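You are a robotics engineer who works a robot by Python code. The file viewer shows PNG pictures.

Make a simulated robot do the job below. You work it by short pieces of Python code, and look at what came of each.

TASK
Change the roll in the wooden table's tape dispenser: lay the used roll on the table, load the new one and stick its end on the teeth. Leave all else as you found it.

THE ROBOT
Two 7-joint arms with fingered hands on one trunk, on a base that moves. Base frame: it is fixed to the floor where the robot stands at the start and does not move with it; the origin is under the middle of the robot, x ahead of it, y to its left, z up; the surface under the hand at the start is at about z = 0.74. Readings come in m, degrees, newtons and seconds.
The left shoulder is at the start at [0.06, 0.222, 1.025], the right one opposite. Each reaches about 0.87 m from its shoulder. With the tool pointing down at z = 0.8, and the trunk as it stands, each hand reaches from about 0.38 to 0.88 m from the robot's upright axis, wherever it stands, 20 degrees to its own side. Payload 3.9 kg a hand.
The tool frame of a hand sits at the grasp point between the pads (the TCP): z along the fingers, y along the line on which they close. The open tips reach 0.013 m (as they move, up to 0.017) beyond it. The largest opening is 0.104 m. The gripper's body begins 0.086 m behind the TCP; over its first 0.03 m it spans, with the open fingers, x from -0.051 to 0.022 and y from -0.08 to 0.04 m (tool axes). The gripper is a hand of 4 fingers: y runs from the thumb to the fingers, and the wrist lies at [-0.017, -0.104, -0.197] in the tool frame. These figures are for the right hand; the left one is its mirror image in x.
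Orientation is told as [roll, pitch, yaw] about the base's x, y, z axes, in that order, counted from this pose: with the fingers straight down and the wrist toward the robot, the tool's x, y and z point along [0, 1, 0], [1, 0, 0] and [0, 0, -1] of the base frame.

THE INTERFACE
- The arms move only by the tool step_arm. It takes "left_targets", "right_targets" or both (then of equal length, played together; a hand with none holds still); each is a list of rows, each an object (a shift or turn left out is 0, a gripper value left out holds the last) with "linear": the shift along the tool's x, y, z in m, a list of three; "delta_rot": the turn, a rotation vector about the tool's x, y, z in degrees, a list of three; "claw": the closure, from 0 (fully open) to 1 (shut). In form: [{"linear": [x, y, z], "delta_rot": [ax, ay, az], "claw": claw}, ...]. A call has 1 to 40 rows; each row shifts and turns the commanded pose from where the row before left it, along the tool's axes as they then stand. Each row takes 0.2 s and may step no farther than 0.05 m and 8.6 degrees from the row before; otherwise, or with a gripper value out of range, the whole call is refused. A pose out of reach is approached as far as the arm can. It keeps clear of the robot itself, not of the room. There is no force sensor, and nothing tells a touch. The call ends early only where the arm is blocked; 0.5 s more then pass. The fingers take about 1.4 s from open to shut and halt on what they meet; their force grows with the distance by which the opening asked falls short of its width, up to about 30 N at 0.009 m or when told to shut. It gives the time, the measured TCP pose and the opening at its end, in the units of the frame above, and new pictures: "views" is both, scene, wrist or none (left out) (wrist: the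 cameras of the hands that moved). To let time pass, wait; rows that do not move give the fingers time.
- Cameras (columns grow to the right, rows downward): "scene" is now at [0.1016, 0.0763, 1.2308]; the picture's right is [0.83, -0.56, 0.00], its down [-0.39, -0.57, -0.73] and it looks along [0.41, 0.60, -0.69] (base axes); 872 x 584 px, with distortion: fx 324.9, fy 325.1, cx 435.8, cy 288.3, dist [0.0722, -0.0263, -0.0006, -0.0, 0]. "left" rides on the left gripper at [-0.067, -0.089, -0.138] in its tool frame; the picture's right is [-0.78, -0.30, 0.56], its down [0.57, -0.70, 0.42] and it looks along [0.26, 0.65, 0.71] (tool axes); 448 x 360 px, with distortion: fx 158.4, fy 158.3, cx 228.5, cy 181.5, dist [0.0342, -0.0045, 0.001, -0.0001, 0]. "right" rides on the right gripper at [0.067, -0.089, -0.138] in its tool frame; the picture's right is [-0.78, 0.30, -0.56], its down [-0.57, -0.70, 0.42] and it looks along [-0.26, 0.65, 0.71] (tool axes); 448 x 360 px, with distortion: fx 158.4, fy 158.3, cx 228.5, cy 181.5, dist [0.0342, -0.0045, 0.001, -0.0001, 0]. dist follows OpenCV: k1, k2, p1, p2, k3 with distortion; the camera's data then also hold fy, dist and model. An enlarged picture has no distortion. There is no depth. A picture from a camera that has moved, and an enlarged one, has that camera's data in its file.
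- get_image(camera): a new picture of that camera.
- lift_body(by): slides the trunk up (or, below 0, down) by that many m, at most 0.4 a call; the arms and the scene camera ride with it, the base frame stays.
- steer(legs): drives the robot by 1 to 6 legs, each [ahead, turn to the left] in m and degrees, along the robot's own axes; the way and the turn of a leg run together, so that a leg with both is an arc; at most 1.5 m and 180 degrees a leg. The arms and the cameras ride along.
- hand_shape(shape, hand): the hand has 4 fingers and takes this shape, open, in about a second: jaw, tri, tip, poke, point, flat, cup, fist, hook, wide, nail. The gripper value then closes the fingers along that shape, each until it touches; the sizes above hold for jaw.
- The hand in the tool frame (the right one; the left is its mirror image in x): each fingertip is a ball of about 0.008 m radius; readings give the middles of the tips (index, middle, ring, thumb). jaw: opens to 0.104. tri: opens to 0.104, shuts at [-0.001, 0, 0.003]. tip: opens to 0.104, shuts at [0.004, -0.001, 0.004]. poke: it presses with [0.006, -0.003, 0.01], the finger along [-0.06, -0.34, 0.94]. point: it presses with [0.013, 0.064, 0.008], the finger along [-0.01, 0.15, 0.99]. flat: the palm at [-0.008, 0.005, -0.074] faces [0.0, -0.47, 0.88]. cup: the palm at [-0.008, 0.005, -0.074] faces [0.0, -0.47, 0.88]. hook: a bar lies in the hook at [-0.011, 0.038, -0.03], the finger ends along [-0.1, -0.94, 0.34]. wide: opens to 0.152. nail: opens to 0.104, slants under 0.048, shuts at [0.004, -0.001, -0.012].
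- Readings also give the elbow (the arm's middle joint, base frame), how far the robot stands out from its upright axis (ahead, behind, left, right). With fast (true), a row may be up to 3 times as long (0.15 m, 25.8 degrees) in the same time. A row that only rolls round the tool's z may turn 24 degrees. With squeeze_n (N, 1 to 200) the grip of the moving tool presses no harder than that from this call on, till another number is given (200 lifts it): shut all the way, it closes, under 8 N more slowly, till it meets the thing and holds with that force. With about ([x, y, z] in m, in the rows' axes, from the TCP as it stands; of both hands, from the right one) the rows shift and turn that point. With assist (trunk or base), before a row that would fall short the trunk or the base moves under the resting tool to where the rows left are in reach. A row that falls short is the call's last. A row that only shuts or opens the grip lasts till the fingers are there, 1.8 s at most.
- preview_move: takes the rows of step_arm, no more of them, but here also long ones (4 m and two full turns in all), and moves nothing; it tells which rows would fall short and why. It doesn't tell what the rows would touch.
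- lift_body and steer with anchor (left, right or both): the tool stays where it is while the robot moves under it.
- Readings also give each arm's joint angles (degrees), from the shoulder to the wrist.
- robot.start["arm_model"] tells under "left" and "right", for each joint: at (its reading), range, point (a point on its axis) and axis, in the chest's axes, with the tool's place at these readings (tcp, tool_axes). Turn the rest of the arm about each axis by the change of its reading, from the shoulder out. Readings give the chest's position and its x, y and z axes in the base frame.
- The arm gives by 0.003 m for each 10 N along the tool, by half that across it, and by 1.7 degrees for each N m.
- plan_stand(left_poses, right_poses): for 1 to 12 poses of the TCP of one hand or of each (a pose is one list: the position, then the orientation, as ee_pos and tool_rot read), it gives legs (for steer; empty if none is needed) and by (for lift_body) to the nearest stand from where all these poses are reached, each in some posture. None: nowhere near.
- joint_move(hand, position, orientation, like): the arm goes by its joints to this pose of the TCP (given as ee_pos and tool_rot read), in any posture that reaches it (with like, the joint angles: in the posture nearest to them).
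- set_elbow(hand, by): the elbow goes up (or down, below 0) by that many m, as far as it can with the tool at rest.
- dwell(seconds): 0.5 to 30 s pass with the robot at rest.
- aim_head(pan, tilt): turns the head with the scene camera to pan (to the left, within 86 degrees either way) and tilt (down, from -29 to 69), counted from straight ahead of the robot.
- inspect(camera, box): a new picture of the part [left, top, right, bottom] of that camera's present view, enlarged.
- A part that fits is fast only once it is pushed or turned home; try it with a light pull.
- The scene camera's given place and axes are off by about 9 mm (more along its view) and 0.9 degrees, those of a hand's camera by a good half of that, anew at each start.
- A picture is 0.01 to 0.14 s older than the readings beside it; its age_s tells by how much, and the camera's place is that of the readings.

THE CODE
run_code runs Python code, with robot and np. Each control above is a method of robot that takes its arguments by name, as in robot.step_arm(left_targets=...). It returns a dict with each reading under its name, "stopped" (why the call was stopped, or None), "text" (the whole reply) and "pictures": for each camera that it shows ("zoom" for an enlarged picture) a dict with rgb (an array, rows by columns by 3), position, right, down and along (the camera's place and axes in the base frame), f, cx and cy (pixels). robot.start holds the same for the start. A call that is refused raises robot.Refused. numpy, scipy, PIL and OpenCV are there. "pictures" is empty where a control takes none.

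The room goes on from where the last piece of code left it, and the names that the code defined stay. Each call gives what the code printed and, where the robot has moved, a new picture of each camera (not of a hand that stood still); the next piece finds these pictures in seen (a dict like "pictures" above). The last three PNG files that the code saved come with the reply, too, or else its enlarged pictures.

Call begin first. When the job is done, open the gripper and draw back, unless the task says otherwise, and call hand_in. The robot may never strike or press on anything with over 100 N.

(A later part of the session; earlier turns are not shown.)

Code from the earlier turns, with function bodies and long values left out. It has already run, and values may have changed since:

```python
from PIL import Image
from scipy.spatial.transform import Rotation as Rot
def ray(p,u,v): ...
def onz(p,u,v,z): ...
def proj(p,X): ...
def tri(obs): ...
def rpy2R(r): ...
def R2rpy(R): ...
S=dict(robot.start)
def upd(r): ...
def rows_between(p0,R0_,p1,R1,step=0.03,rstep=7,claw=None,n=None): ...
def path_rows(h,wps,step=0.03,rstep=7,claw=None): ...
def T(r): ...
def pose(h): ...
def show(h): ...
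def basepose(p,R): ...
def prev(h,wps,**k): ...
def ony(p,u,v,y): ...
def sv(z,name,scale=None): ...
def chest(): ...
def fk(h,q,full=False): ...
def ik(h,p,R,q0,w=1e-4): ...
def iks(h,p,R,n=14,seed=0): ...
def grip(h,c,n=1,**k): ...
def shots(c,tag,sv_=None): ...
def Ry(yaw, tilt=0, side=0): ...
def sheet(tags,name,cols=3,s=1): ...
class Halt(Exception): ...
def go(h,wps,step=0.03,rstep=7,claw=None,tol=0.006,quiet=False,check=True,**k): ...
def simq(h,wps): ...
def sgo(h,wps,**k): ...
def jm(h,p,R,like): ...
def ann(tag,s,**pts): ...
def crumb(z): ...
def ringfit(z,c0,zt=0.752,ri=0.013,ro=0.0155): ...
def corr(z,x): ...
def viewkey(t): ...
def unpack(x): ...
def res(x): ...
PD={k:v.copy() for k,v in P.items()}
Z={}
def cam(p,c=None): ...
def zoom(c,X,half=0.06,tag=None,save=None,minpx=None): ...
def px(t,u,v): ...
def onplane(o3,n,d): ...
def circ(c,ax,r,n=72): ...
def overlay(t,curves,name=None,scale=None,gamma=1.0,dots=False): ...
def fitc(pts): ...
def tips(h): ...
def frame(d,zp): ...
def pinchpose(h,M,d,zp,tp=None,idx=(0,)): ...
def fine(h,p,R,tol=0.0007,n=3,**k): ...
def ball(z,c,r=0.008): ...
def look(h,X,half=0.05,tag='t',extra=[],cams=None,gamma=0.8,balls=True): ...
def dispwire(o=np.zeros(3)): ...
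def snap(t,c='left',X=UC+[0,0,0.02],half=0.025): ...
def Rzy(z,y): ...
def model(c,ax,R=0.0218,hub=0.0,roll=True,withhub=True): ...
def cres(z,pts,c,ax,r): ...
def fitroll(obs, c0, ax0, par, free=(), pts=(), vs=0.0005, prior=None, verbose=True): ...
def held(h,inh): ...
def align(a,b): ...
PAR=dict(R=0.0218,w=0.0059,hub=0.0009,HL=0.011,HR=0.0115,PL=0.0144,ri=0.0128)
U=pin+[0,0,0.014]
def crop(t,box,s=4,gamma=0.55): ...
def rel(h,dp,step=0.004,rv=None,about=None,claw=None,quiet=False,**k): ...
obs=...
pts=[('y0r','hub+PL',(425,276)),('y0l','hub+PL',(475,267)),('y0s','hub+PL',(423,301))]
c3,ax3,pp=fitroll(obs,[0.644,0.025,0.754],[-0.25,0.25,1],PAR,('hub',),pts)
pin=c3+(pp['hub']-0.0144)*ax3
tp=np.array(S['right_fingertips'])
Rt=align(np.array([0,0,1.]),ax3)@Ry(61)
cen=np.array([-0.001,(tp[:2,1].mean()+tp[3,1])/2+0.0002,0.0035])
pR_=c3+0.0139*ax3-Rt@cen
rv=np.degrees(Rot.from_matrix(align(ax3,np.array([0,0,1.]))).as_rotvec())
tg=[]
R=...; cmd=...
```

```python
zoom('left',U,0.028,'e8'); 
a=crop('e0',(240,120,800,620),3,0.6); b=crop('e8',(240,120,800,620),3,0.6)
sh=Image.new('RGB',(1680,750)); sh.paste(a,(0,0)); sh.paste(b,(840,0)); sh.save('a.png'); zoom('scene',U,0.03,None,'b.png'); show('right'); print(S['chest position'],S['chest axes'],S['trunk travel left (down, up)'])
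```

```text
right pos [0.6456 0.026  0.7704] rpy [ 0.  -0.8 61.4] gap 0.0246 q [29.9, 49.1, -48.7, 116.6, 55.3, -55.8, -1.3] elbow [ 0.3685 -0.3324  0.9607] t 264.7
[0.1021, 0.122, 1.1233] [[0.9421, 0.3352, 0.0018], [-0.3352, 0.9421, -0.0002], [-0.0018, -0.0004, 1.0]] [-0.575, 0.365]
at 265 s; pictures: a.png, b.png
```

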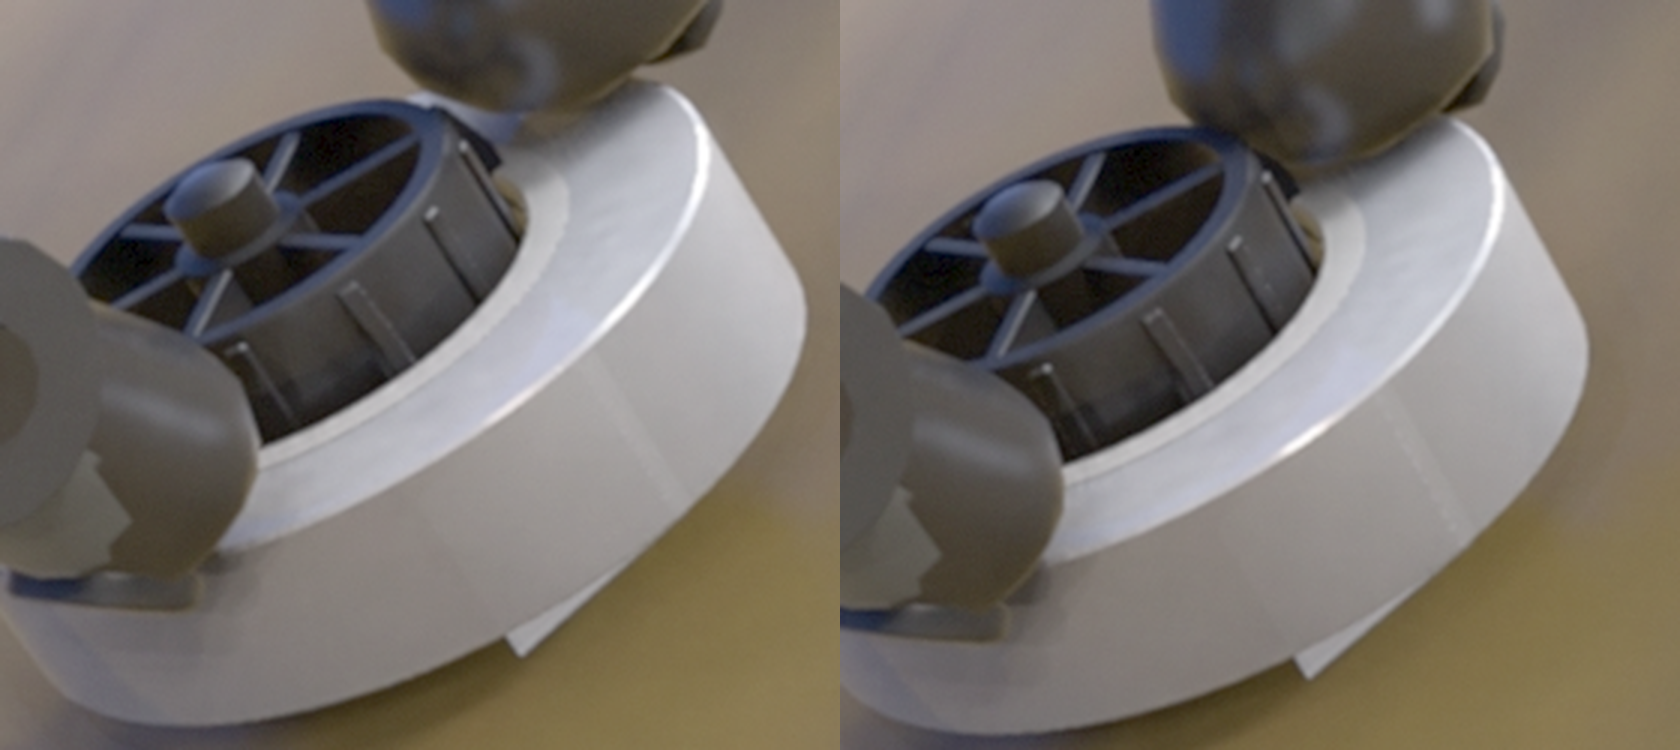

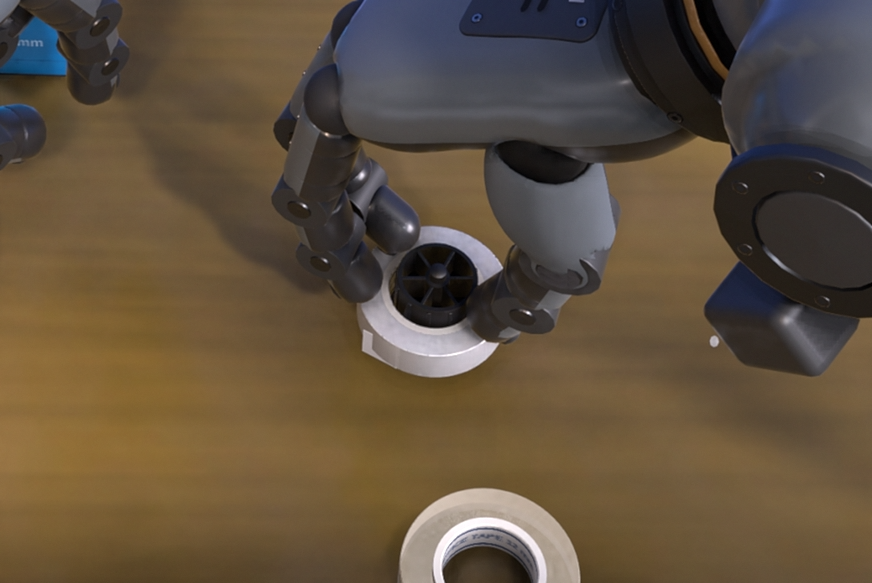

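```python
p,R=pose('right'); tg=[]
for i in range(2):
    rel('right',-0.0015*R[:,1],step=0.00075); print(S['right_finger_gap'],S['right_fingertips']); snap(f'e{i}','left',U,0.028)
grip('right',0.725); print(S['right_finger_gap'],S['right_fingertips']); show('right'); snap('e2','left',U,0.028)
sheet(tg,'a.png',3); zoom('right',U,0.03,None,'b.png'); zoom('scene',U,0.03,None,'c.png');
```

```text
right pos [0.6444 0.0249 0.7702] rpy [ 0.  -1.  61.3] gap 0.0256 q [29.7, 49.3, -48.6, 116.7, 55.5, -55.6, -1.4] elbow [ 0.3676 -0.3324  0.962 ] t 265.6
0.0256 [[0.0093, 0.0192, 0.0037], [-0.0102, 0.0179, 0.0023], [-0.0304, -0.0067, -0.057], [0.0001, -0.02, 0.0019]]
right pos [0.6451 0.0236 0.7687] rpy [-0.1 -1.1 61.4] gap 0.0254 q [29.5, 49.4, -48.6, 116.9, 55.3, -55.5, -1.4] elbow [ 0.3643 -0.3322  0.9598] t 266.5
0.0254 [[0.0093, 0.0192, 0.0037], [-0.0102, 0.0179, 0.0023], [-0.0304, -0.006, -0.0582], [0.0001, -0.02, 0.0019]]
0.0286 [[0.0095, 0.0207, 0.0029], [-0.0102, 0.0179, 0.0023], [-0.0295, -0.0075, -0.0542], [0.0001, -0.02, 0.0019]]
right pos [0.6443 0.023  0.7694] rpy [-0.1 -1.  61.4] gap 0.0286 q [29.5, 49.4, -48.6, 116.9, 55.3, -55.5, -1.5] elbow [ 0.3641 -0.3335  0.9599] t 267.2
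at 267 s; pictures: scene, right, a.png, b.png, c.png
```

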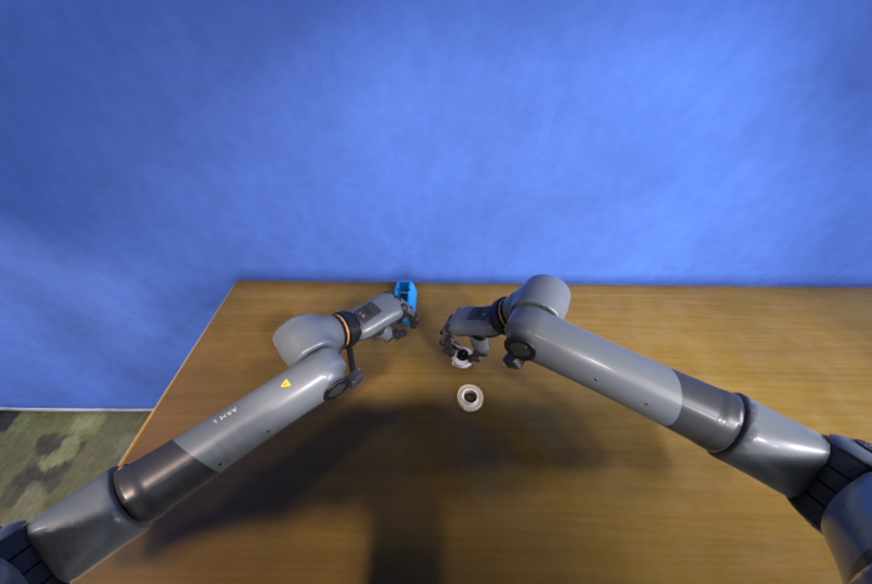

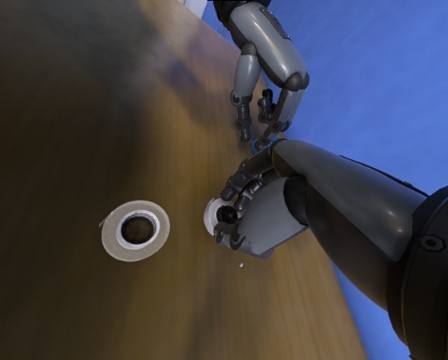

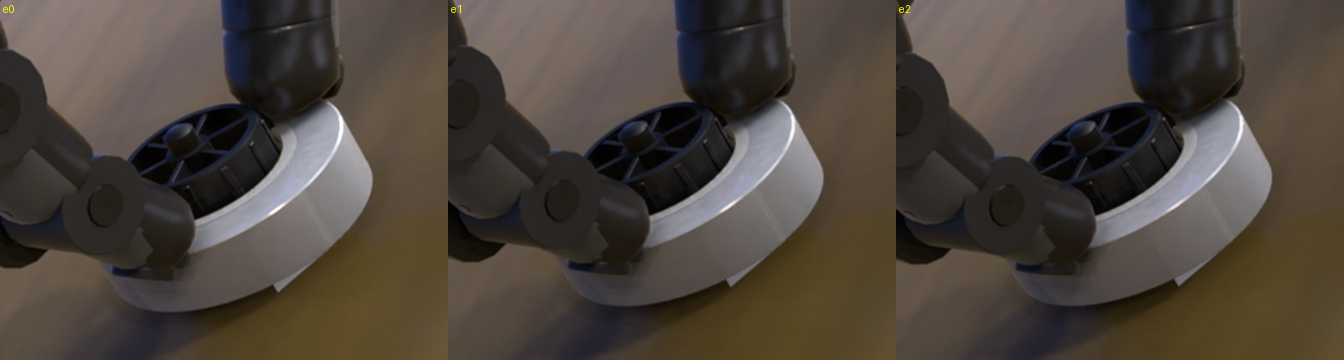

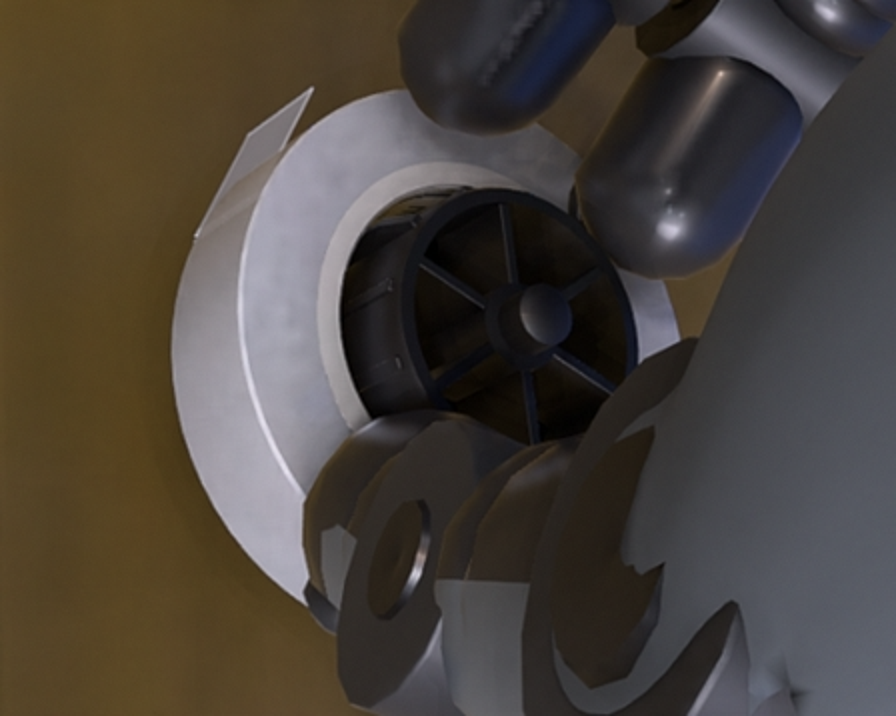

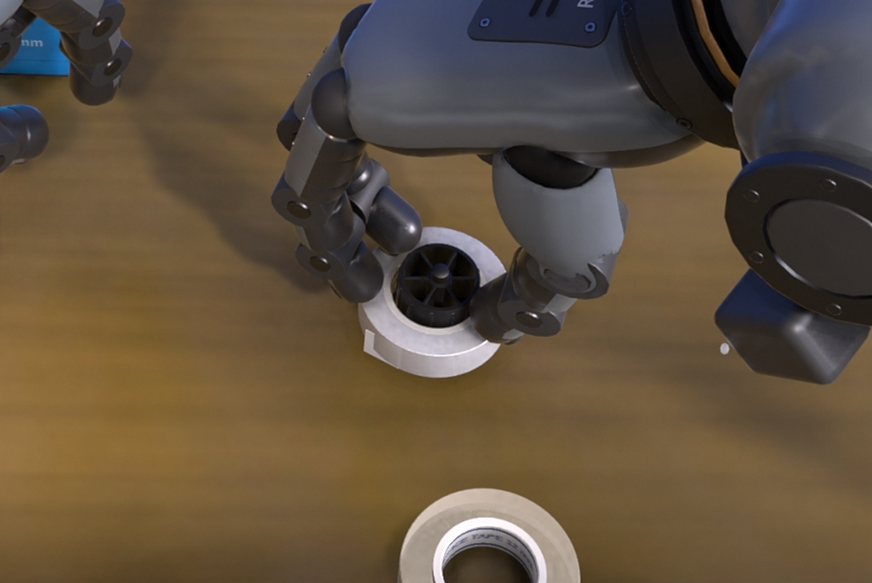

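```python
rel('right',[0,0,0.012],step=0.002); rel('right',[0,0,0.006],step=0.001); rel('right',[0,0,0.022],step=0.005); upd(robot.dwell(seconds=1.0))
zoom('right',U,0.035,'y1r','a.png'); zoom('left',U,0.03,'y1l','b.png'); zoom('scene',U,0.03,'y1s','c.png');
```

```text
right pos [0.6423 0.0209 0.7709] rpy [ 0.4 -0.4 61.3] gap 0.0293 q [29.7, 49.9, -48.3, 117.5, 56.0, -56.5, -1.1] elbow [ 0.3642 -0.335   0.9649] t 268.7
right pos [0.6435 0.0216 0.7781] rpy [ 0.4 -0.4 61.3] gap 0.0289 q [30.1, 50.1, -48.0, 117.9, 56.5, -57.0, -0.9] elbow [ 0.368  -0.3344  0.9643] t 270.0
right pos [0.6438 0.0209 0.8   ] rpy [ 0.4 -0.4 61.3] gap 0.0289 q [31.4, 51.2, -46.3, 120.1, 58.3, -59.3, 0.4] elbow [ 0.3724 -0.3401  0.972 ] t 271.3
at 272 s; pictures: scene, right, a.png, b.png, c.png
```

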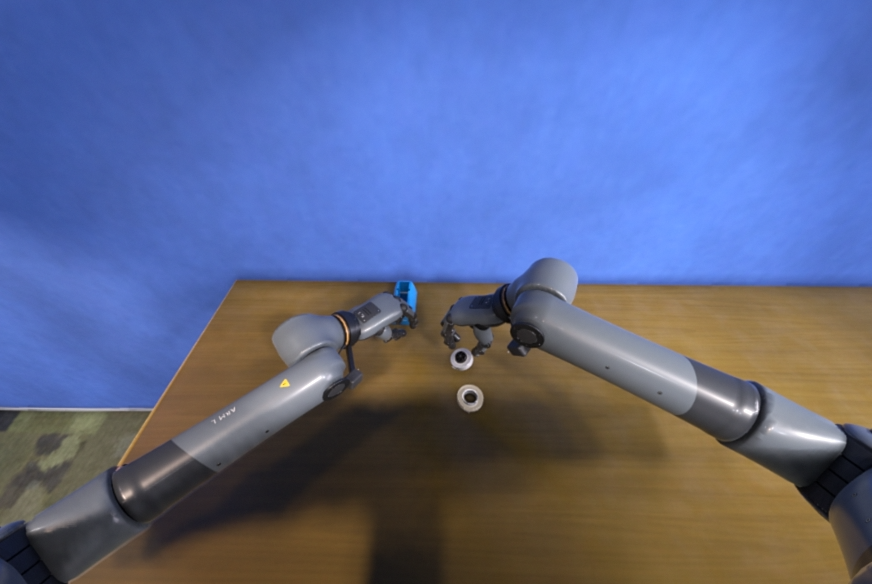

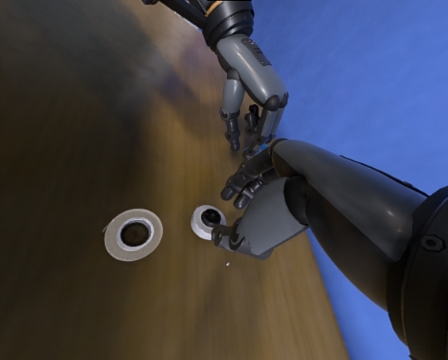

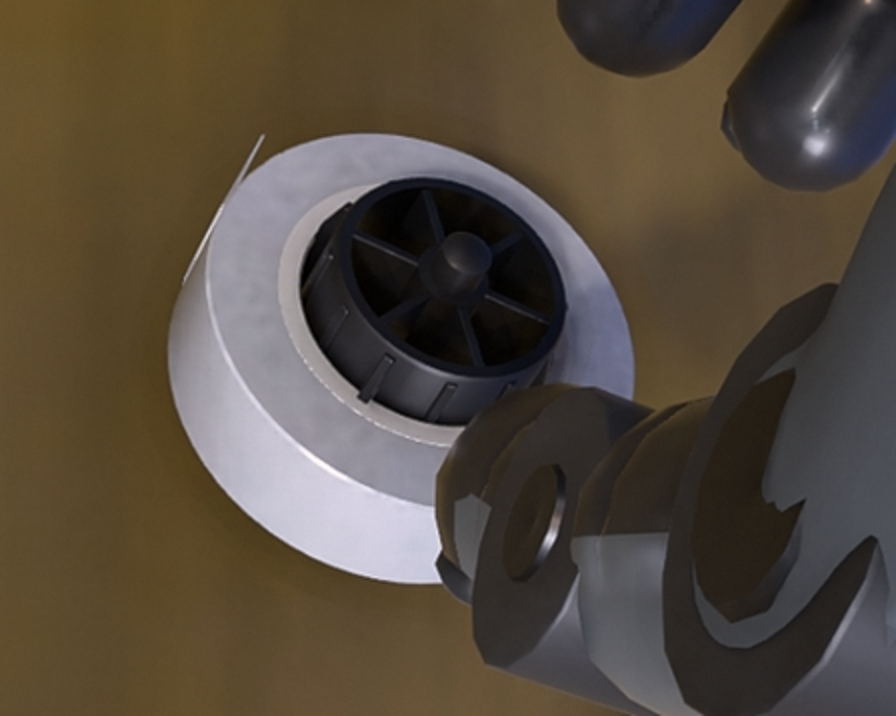

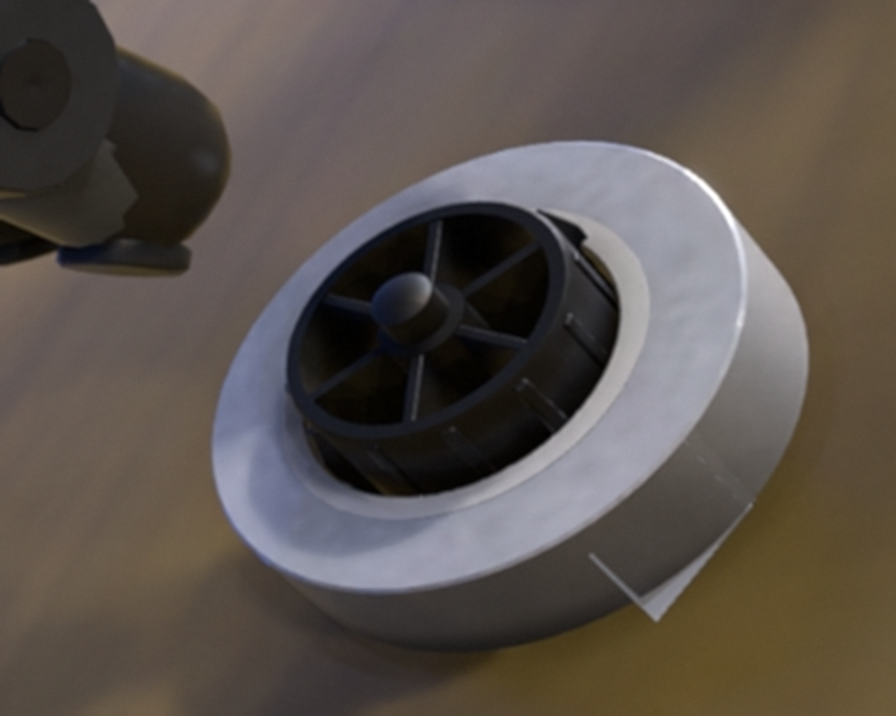

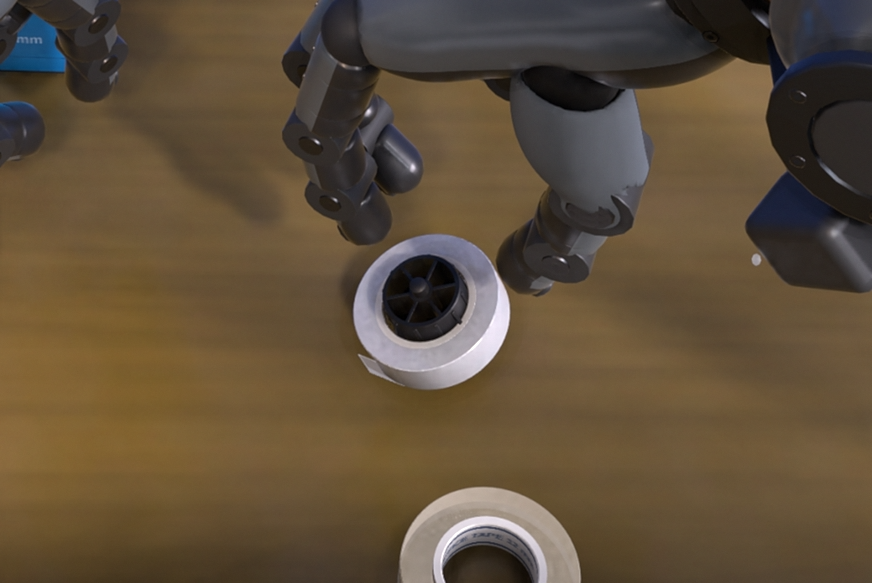

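```python
obs=[('y1r','w','R',[(207,270),(225,205),(280,152),(365,134),(460,153),(560,215),(620,300),(634,370),(430,503),(340,474),(250,390)]),
('y1r','-w','R',[(168,355),(190,440),(260,520),(350,573),(420,583)]),
('y1r','hub+HL','HR',[(425,178),(360,197),(337,250),(375,335),(470,377),(545,355),(565,305),(520,213)]),
('y1l','w','R',[(213,445),(250,335),(380,205),(570,141),(690,172),(742,250),(735,345),(670,450),(540,545),(400,591),(300,578),(235,522)]),
('y1l','-w','R',[(380,640),(470,651),(560,635),(780,455),(808,360)]),
('y1l','hub+HL','HR',[(287,375),(330,272),(420,212),(500,204),(565,260),(530,365),(440,425),(340,432)]),
('y1s','w','R',[(353,310),(380,255),(435,234),(485,258),(498,295),(475,350),(425,371),(375,355)])]
pts=[('y1r','hub+PL',(465,252)),('y1l','hub+PL',(402,296)),('y1s','hub+PL',(419,285))]
c3,ax3,pp=fitroll(obs,[0.643,0.024,0.754],[-0.05,0.35,1],PAR,('hub',),pts)
pin=c3+(pp['hub']-0.0144)*ax3; print('tilt',np.degrees(np.arccos(ax3[2])),'lower pin tip',pin)
grip('right',0.5); tp=np.array(S['right_fingertips']); print(S['right_finger_gap'],tp)
# thumb/fingers on the two sides of the lean, so that no tip meets the table
Rt=align(np.array([0,0,1.]),ax3)@Ry(20); cen=np.array([-0.001,0.001,0.0035])
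pR_=c3+0.0035*ax3-Rt@cen
for t_ in tp[[0,1,3]]: print(pR_+Rt@t_)
print([ (np.round(q),round(e,4)) for q,e in simq('right',[(pR_+0.03*ax3,Rt)])][-1])
```

```text
c [0.6442 0.025  0.754 ] ax [-0.0551  0.3538  0.9337] {'hub': np.float64(1.19)} rms 1.56 sd [0.37 0.38 0.41 0.19 0.2  0.1 ] {'y1l': array([0.5, 1. , 0.1]), 'y1r': array([-0.2, -0.5, -0. ]), 'y1s': array([-0.2, -0.3, -0.1])}
tilt 20.984163786491468 lower pin tip [0.6449 0.0203 0.7416]
0.0511 [[ 0.0109  0.0324  0.0047]
 [-0.0113  0.0344  0.004 ]
 [-0.0295 -0.0075 -0.0542]
 [ 0.0007 -0.0352  0.0024]]
[0.6696 0.0466 0.7498]
[0.6789 0.028  0.7581]
[0.6092 0.0162 0.7602]
(array([ 33.,  31., -62., 116.,   6., -93.,  46.]), np.float64(0.0))
at 273 s; pictures: scene, right
```

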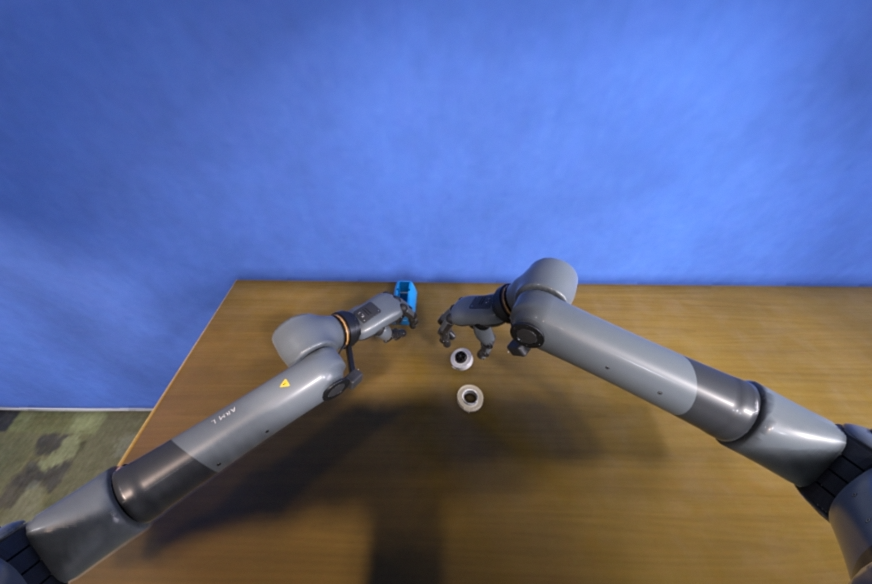

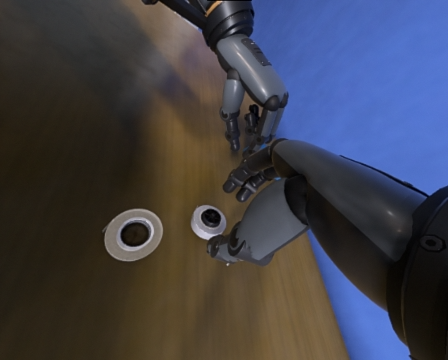

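```python
sgo('left',[([0.68,0.19,0.80],Ry(-55,28))])
sgo('right',[(pR_+0.035*ax3,Rt)],step=0.02); fine('right',pR_+0.015*ax3,Rt)
rel('right',-0.015*ax3,step=0.004)
for q in tips('right')[[0,1,3]]: d=q-c3; print('axial',d@ax3,'radial',np.linalg.norm(d-(d@ax3)*ax3))
look('right',U,0.045,tag='w7',extra=[],cams=['right','left'],balls=True)
```

```text
left pos [0.6804 0.1885 0.8016] rpy [ -0.2 -28.3 -54.8] gap 0.0088 q [29.7, 70.7, -57.4, 118.8, 68.3, -8.7, -6.0] elbow [0.3282 0.5604 1.0401] t 274.2
right pos [0.641  0.0426 0.7945] rpy [-21.    3.7  18.9] gap 0.0514 q [35.3, 31.4, -62.7, 115.9, 7.3, -94.3, 47.1] elbow [ 0.4008 -0.2488  0.922 ] t 275.9
right pos [0.6422 0.032  0.7741] rpy [-20.4   4.   19.2] gap 0.0514 q [34.0, 33.3, -63.6, 114.9, 7.2, -90.8, 47.9] elbow [ 0.3921 -0.2617  0.9243] t 277.5
right pos [0.6427 0.0273 0.7606] rpy [-20.5   4.1  19.1] gap 0.0514 q [32.9, 33.9, -64.1, 113.7, 6.3, -88.6, 48.2] elbow [ 0.3867 -0.263   0.9186] t 278.8
axial 0.0023078645569128476 radial 0.03325902992847576
axial 0.0029493047411571134 radial 0.03516757733244057
axial 0.004802668026664234 radial 0.0362428853667632
at 279 s; pictures: scene, right, left, a.png, b.png
```

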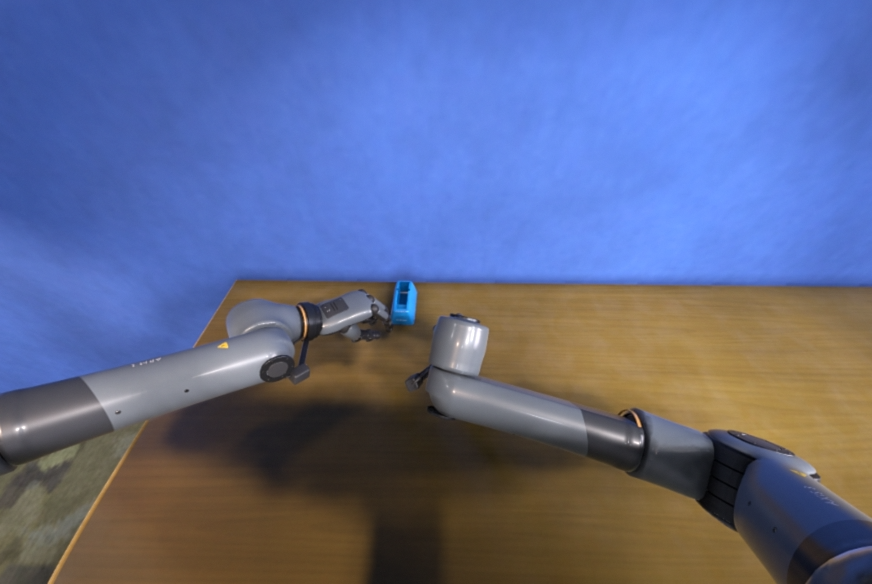

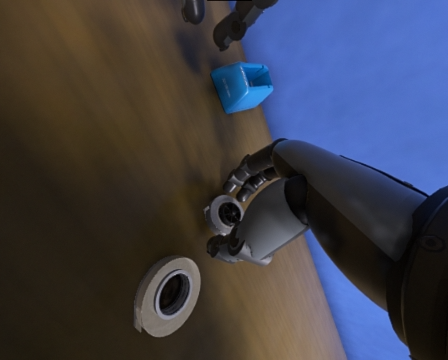

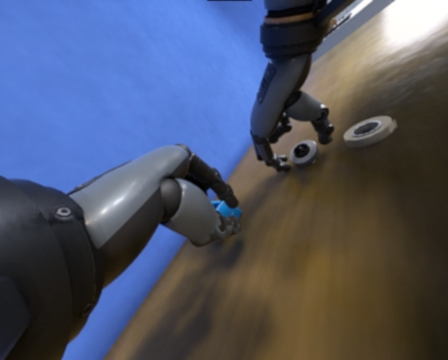

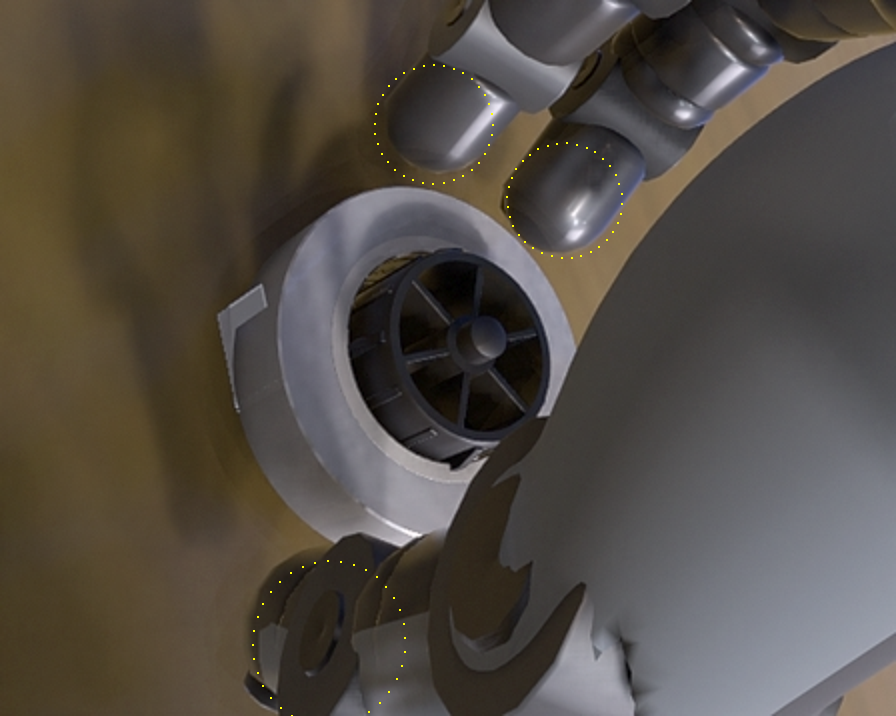

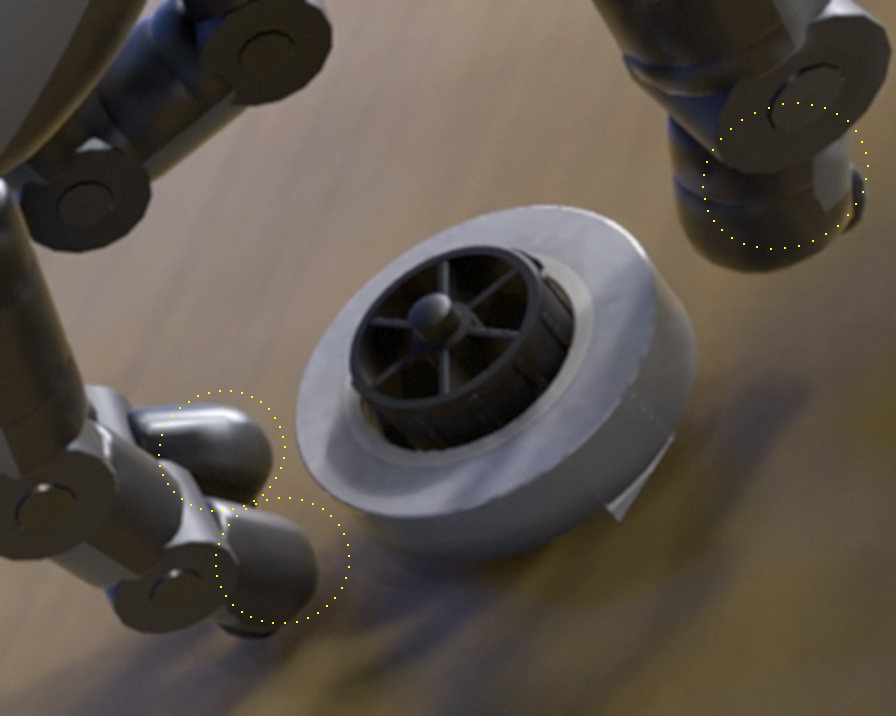

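```python
p,R=pose('right'); rel('right',-0.0012*R[:,1])
grip('right',1.0,squeeze_n=10); upd(robot.dwell(seconds=0.5)); print(S['right_finger_gap'],S['right_fingertips'])
p,R=pose('right'); inR=(R.T@(c3-p),R.T@ax3); print(inR)
rel('right',[0,0,0.02],step=0.004)
R1=Ry(60); sgo('right',[(np.array([0.61,0.018,0.79])-R1@inR[0],R1)],step=0.01)
c,ax=held('right',inR)
look('right',c,0.035,tag='a0',extra=model(c,ax,0.0218,0.001),cams=['right','left','scene'],balls=False)
```

```text
right pos [0.6411 0.0262 0.7607] rpy [-20.5   4.   19.1] gap 0.0514 q [32.8, 34.1, -64.0, 114.1, 6.2, -88.7, 48.2] elbow [ 0.3864 -0.2667  0.9189] t 279.3
0.0376 [[0.0091, 0.0268, 0.0036], [-0.0113, 0.0255, 0.0039], [-0.0288, -0.0068, -0.0612], [-0.0001, -0.029, 0.0024]]
(array([0.0002, 0.003 , 0.0067]), array([ 0.0023, -0.0032, -1.    ]))
right pos [0.641  0.0279 0.7807] rpy [-20.3   4.1  19.2] gap 0.0376 q [33.6, 34.1, -62.5, 116.2, 7.6, -91.2, 47.1] elbow [ 0.3942 -0.2645  0.9249] t 282.2
right pos [0.6101 0.0153 0.7968] rpy [-0.4  0.  60. ] gap 0.0376 q [28.6, 56.6, -48.9, 127.3, 53.4, -56.8, 6.5] elbow [ 0.3522 -0.3594  0.9829] t 284.0
at 284 s; pictures: scene, right, a.png, b.png, c.png
```

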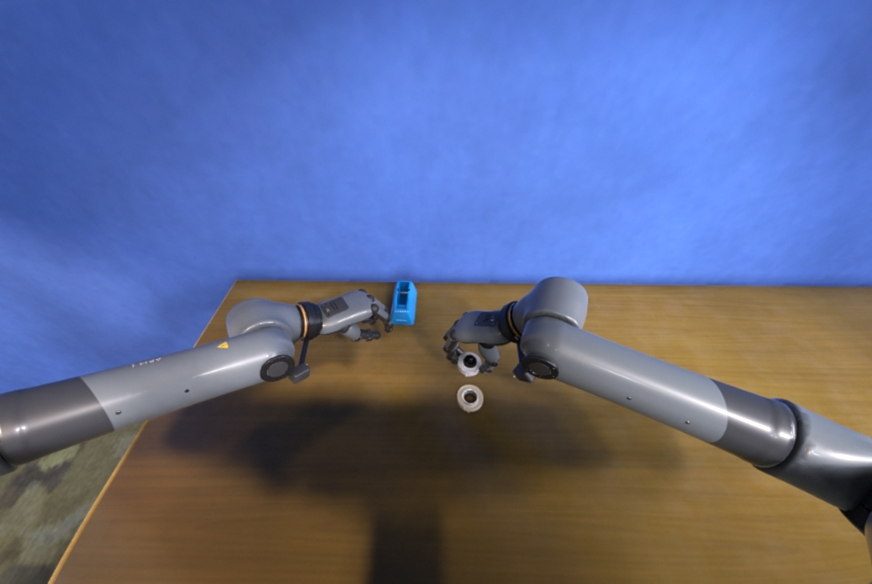

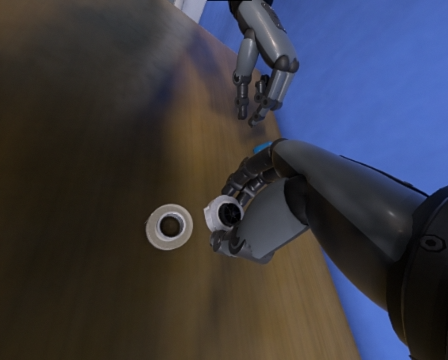

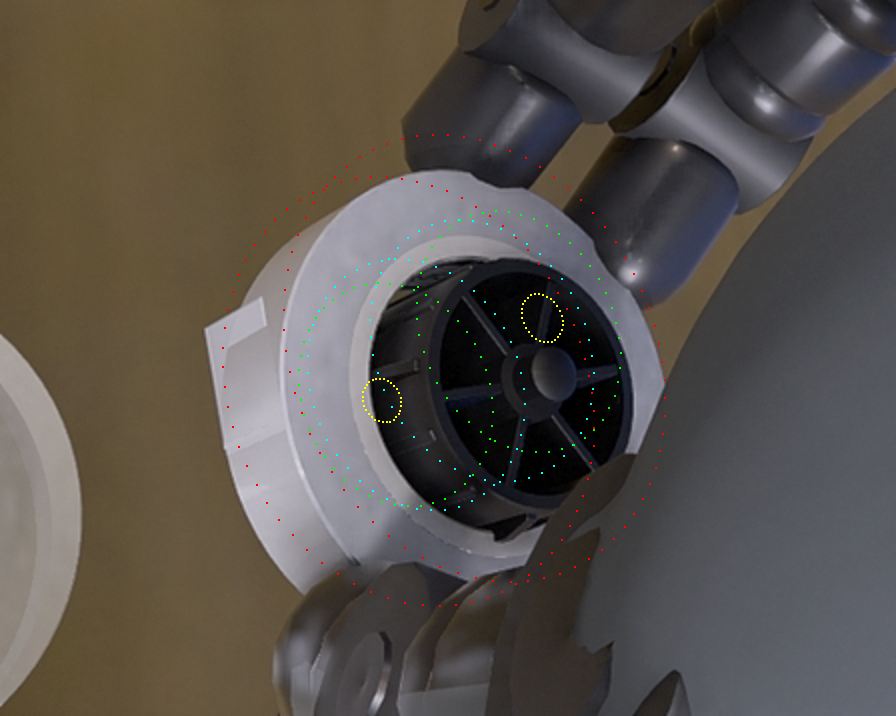

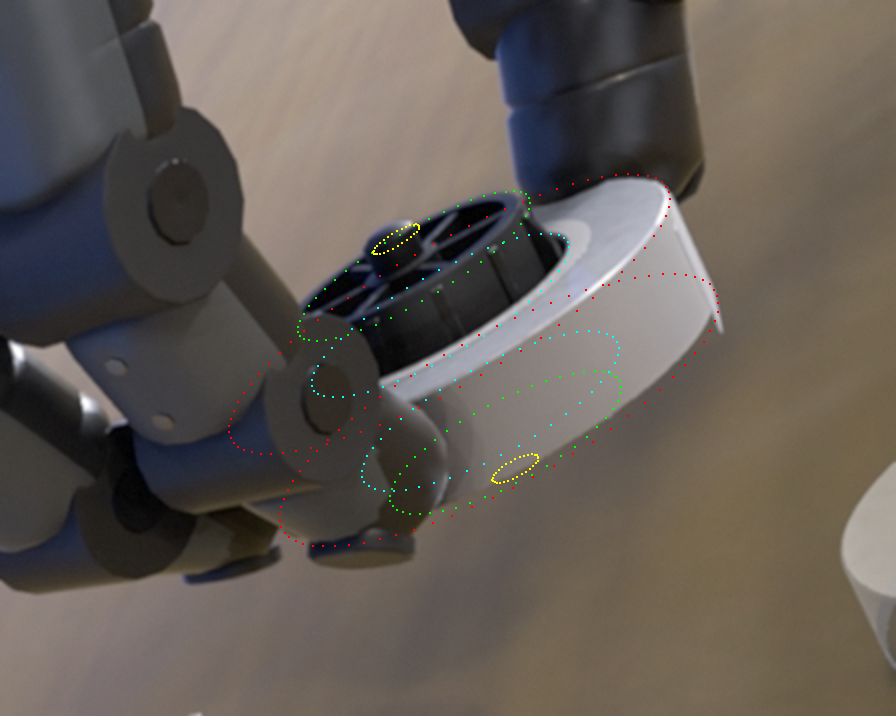

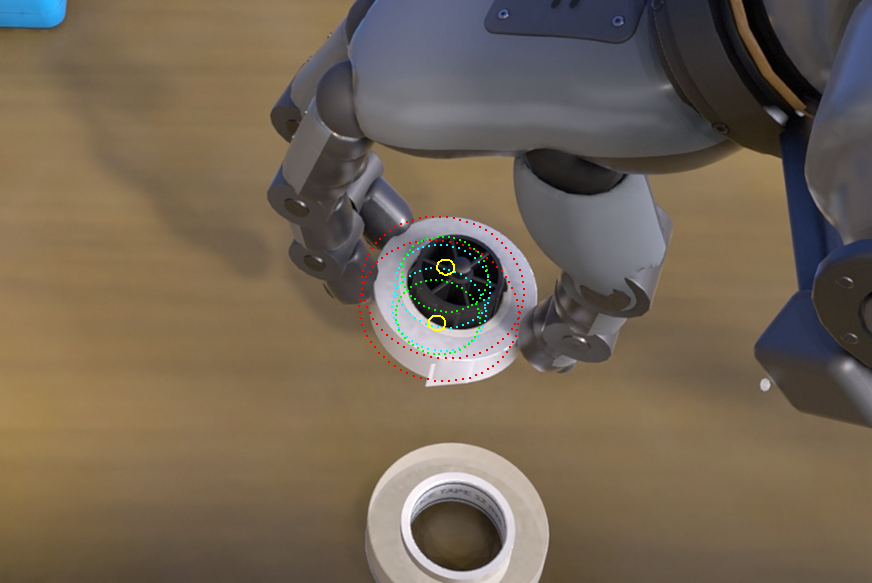

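```python
PAR['hub']=0.0011
obs=[('a0_r','w','R',[(280,370),(300,265),(350,203),(420,171),(465,173),(560,205),(640,300),(663,375),(295,470),(330,535),(355,562)]),
('a0_r','-w','R',[(245,300),(290,240),(235,475),(265,545),(300,590)]),
('a0_r','hub+HL','HR',[(520,259),(465,278),(430,350),(445,440),(490,490),(550,510),(632,400),(615,325),(570,275)]),
('a0_l','w','R',[(410,402),(500,352),(600,280),(655,225),(668,195),(640,179),(560,196)]),
('a0_l','-w','R',[(470,496),(560,448),(650,390),(705,333)]),
('a0_l','hub+HL','HR',[(520,195),(525,215),(460,272),(380,315),(340,268),(440,210)]),
('a0_s','w','R',[(374,290),(395,238),(450,216),(510,238),(537,290),(520,340),(460,362),(400,345)])]
pts=[('a0_r','hub+PL',(556,375)),('a0_l','hub+PL',(393,237)),('a0_s','hub+PL',(461,267))]
c,ax,pp=fitroll(obs,c,ax,PAR,('hub',),pts)
p,R=Z['a0_r']['R']; inR=(R.T@(c-p),R.T@ax); print(inR)
NR=PD['ring'].copy(); print(ringfit(zoom('scene',NR,0.032),NR))
R1=align(ax,np.array([0,0,1.]))@R; p1=NR+[0,0,0.006+0.014]-R1@inR[0]
sgo('right',[(p1+[0,0,0.012],R1)],step=0.01); fine('right',p1,R1)
sgo('left',[([0.62,0.16,0.79],Ry(-65,28))])
c,ax=held('right',inR); ez=np.array([0,0,1.])
look('right',NR+[0,0,0.01],0.04,tag='a1',extra=model(c,ax,0.0218,0.001)+[(circ(NR,ez,0.0128),(255,0,255)),(circ(NR,ez,0.0243),(255,0,255))],cams=['right','left','scene'],balls=False)
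```

```text
c [0.6107 0.0148 0.791 ] ax [-0.0133 -0.0433  0.999 ] {'hub': np.float64(1.31)} rms 2.04 sd [0.53 0.49 0.74 0.3  0.19 0.11] {'a0_l': array([ 1.4,  1.3, -1.5]), 'a0_r': array([-0.8, -1.6,  1.3]), 'a0_s': array([-0.2,  0.1,  0.1])}
(array([-0.0008, -0.0002,  0.0058]), array([-0.0171, -0.0442, -0.9989]))
(array([0.5647, 0.0133, 0.752 ]), np.float64(0.9917466841831417))
right pos [0.5644 0.0124 0.7906] rpy [-1.   2.5 60. ] gap 0.0372 q [24.0, 58.8, -50.6, 134.6, 46.8, -59.4, 11.5] elbow [ 0.3316 -0.3675  0.9847] t 285.5
right pos [0.5649 0.0135 0.7776] rpy [-1.4  2.7 60. ] gap 0.037 q [23.4, 57.8, -52.1, 133.3, 44.3, -58.7, 11.3] elbow [ 0.3285 -0.3689  0.9766] t 287.1
left pos [0.6182 0.1602 0.7898] rpy [  0.2 -28.5 -65.1] gap 0.0088 q [35.2, 74.7, -63.6, 124.8, 99.4, -8.5, -37.5] elbow [0.3321 0.5626 1.0659] t 288.2
at 288 s; pictures: scene, right, left, a.png, b.png, c.png
```

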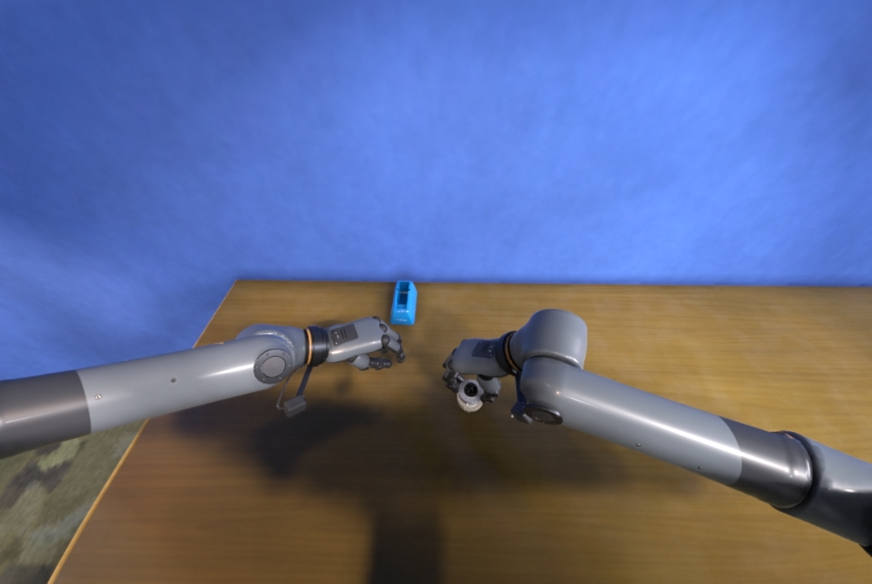

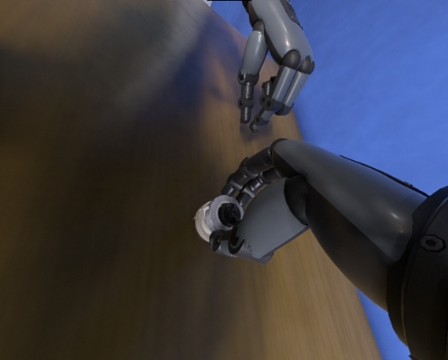

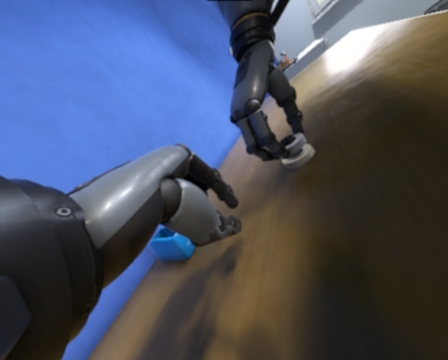

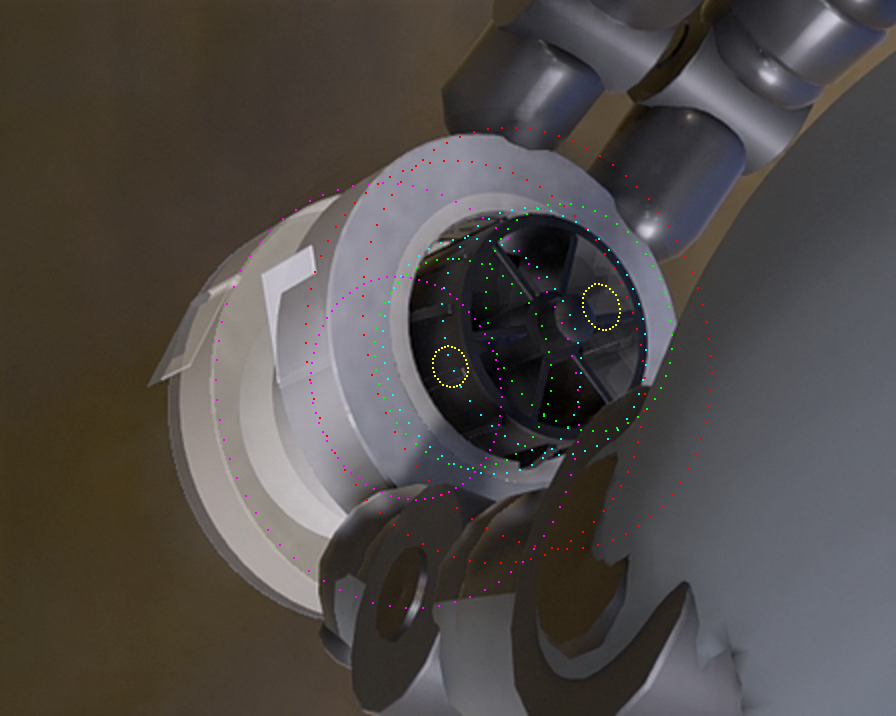

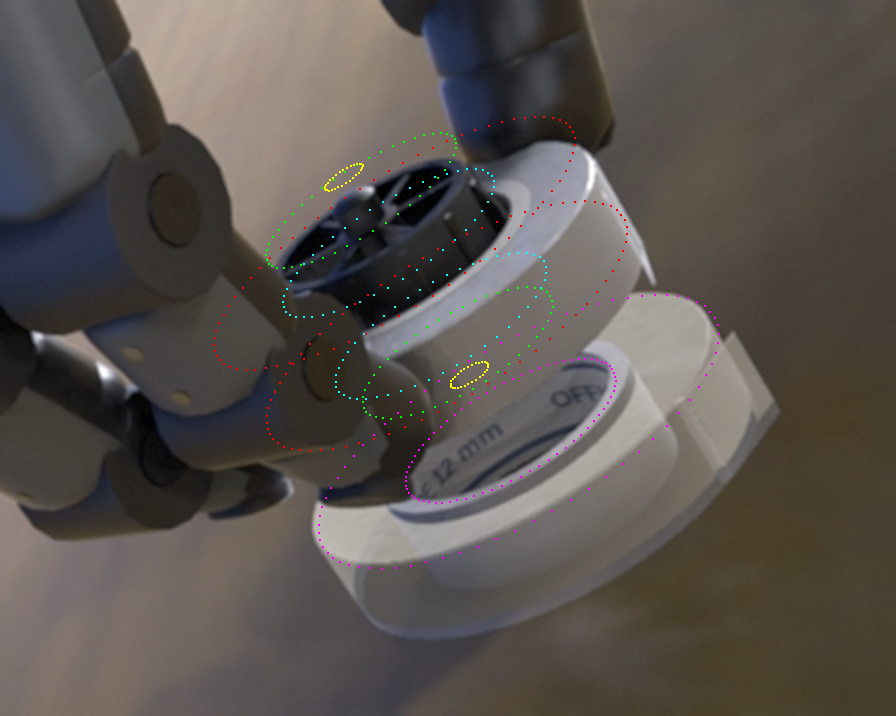

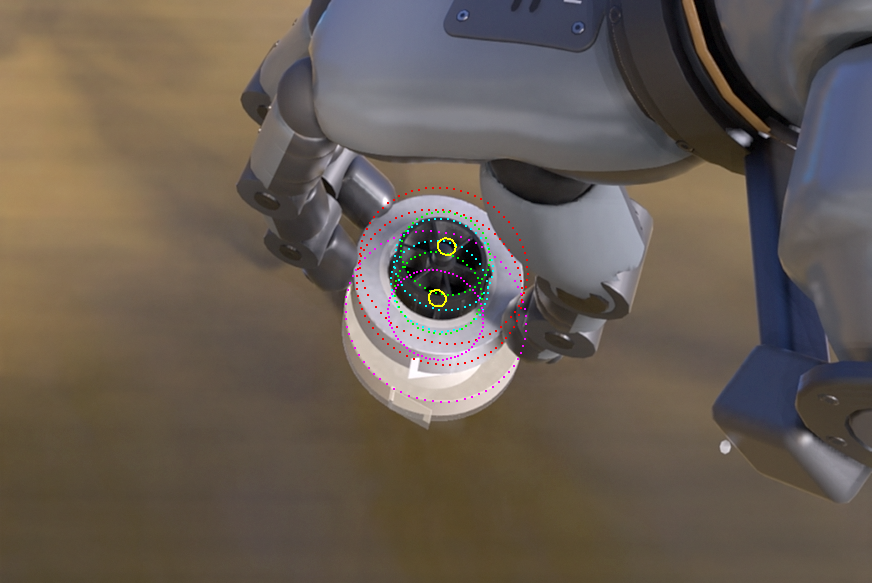

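```python
upd(robot.dwell(seconds=1.0)); show('right'); print(S['right_fingertips'],inR)
look('right',NR+[0,0,0.01],0.04,tag='a2',extra=[],cams=['right','left','scene'],balls=True)
```

```text
right pos [0.5637 0.0147 0.7779] rpy [-1.3  2.8 59.9] gap 0.0367 q [23.5, 57.8, -52.1, 133.5, 44.3, -58.8, 11.4] elbow [ 0.3296 -0.3662  0.9774] t 289.2
[[0.0081, 0.0253, 0.0039], [-0.0108, 0.0245, 0.0037], [-0.0303, -0.0049, -0.0639], [-0.0001, -0.0295, 0.0036]] (array([-0.0008, -0.0002,  0.0058]), array([-0.0171, -0.0442, -0.9989]))
at 289 s; pictures: scene, a.png, b.png, c.png
```

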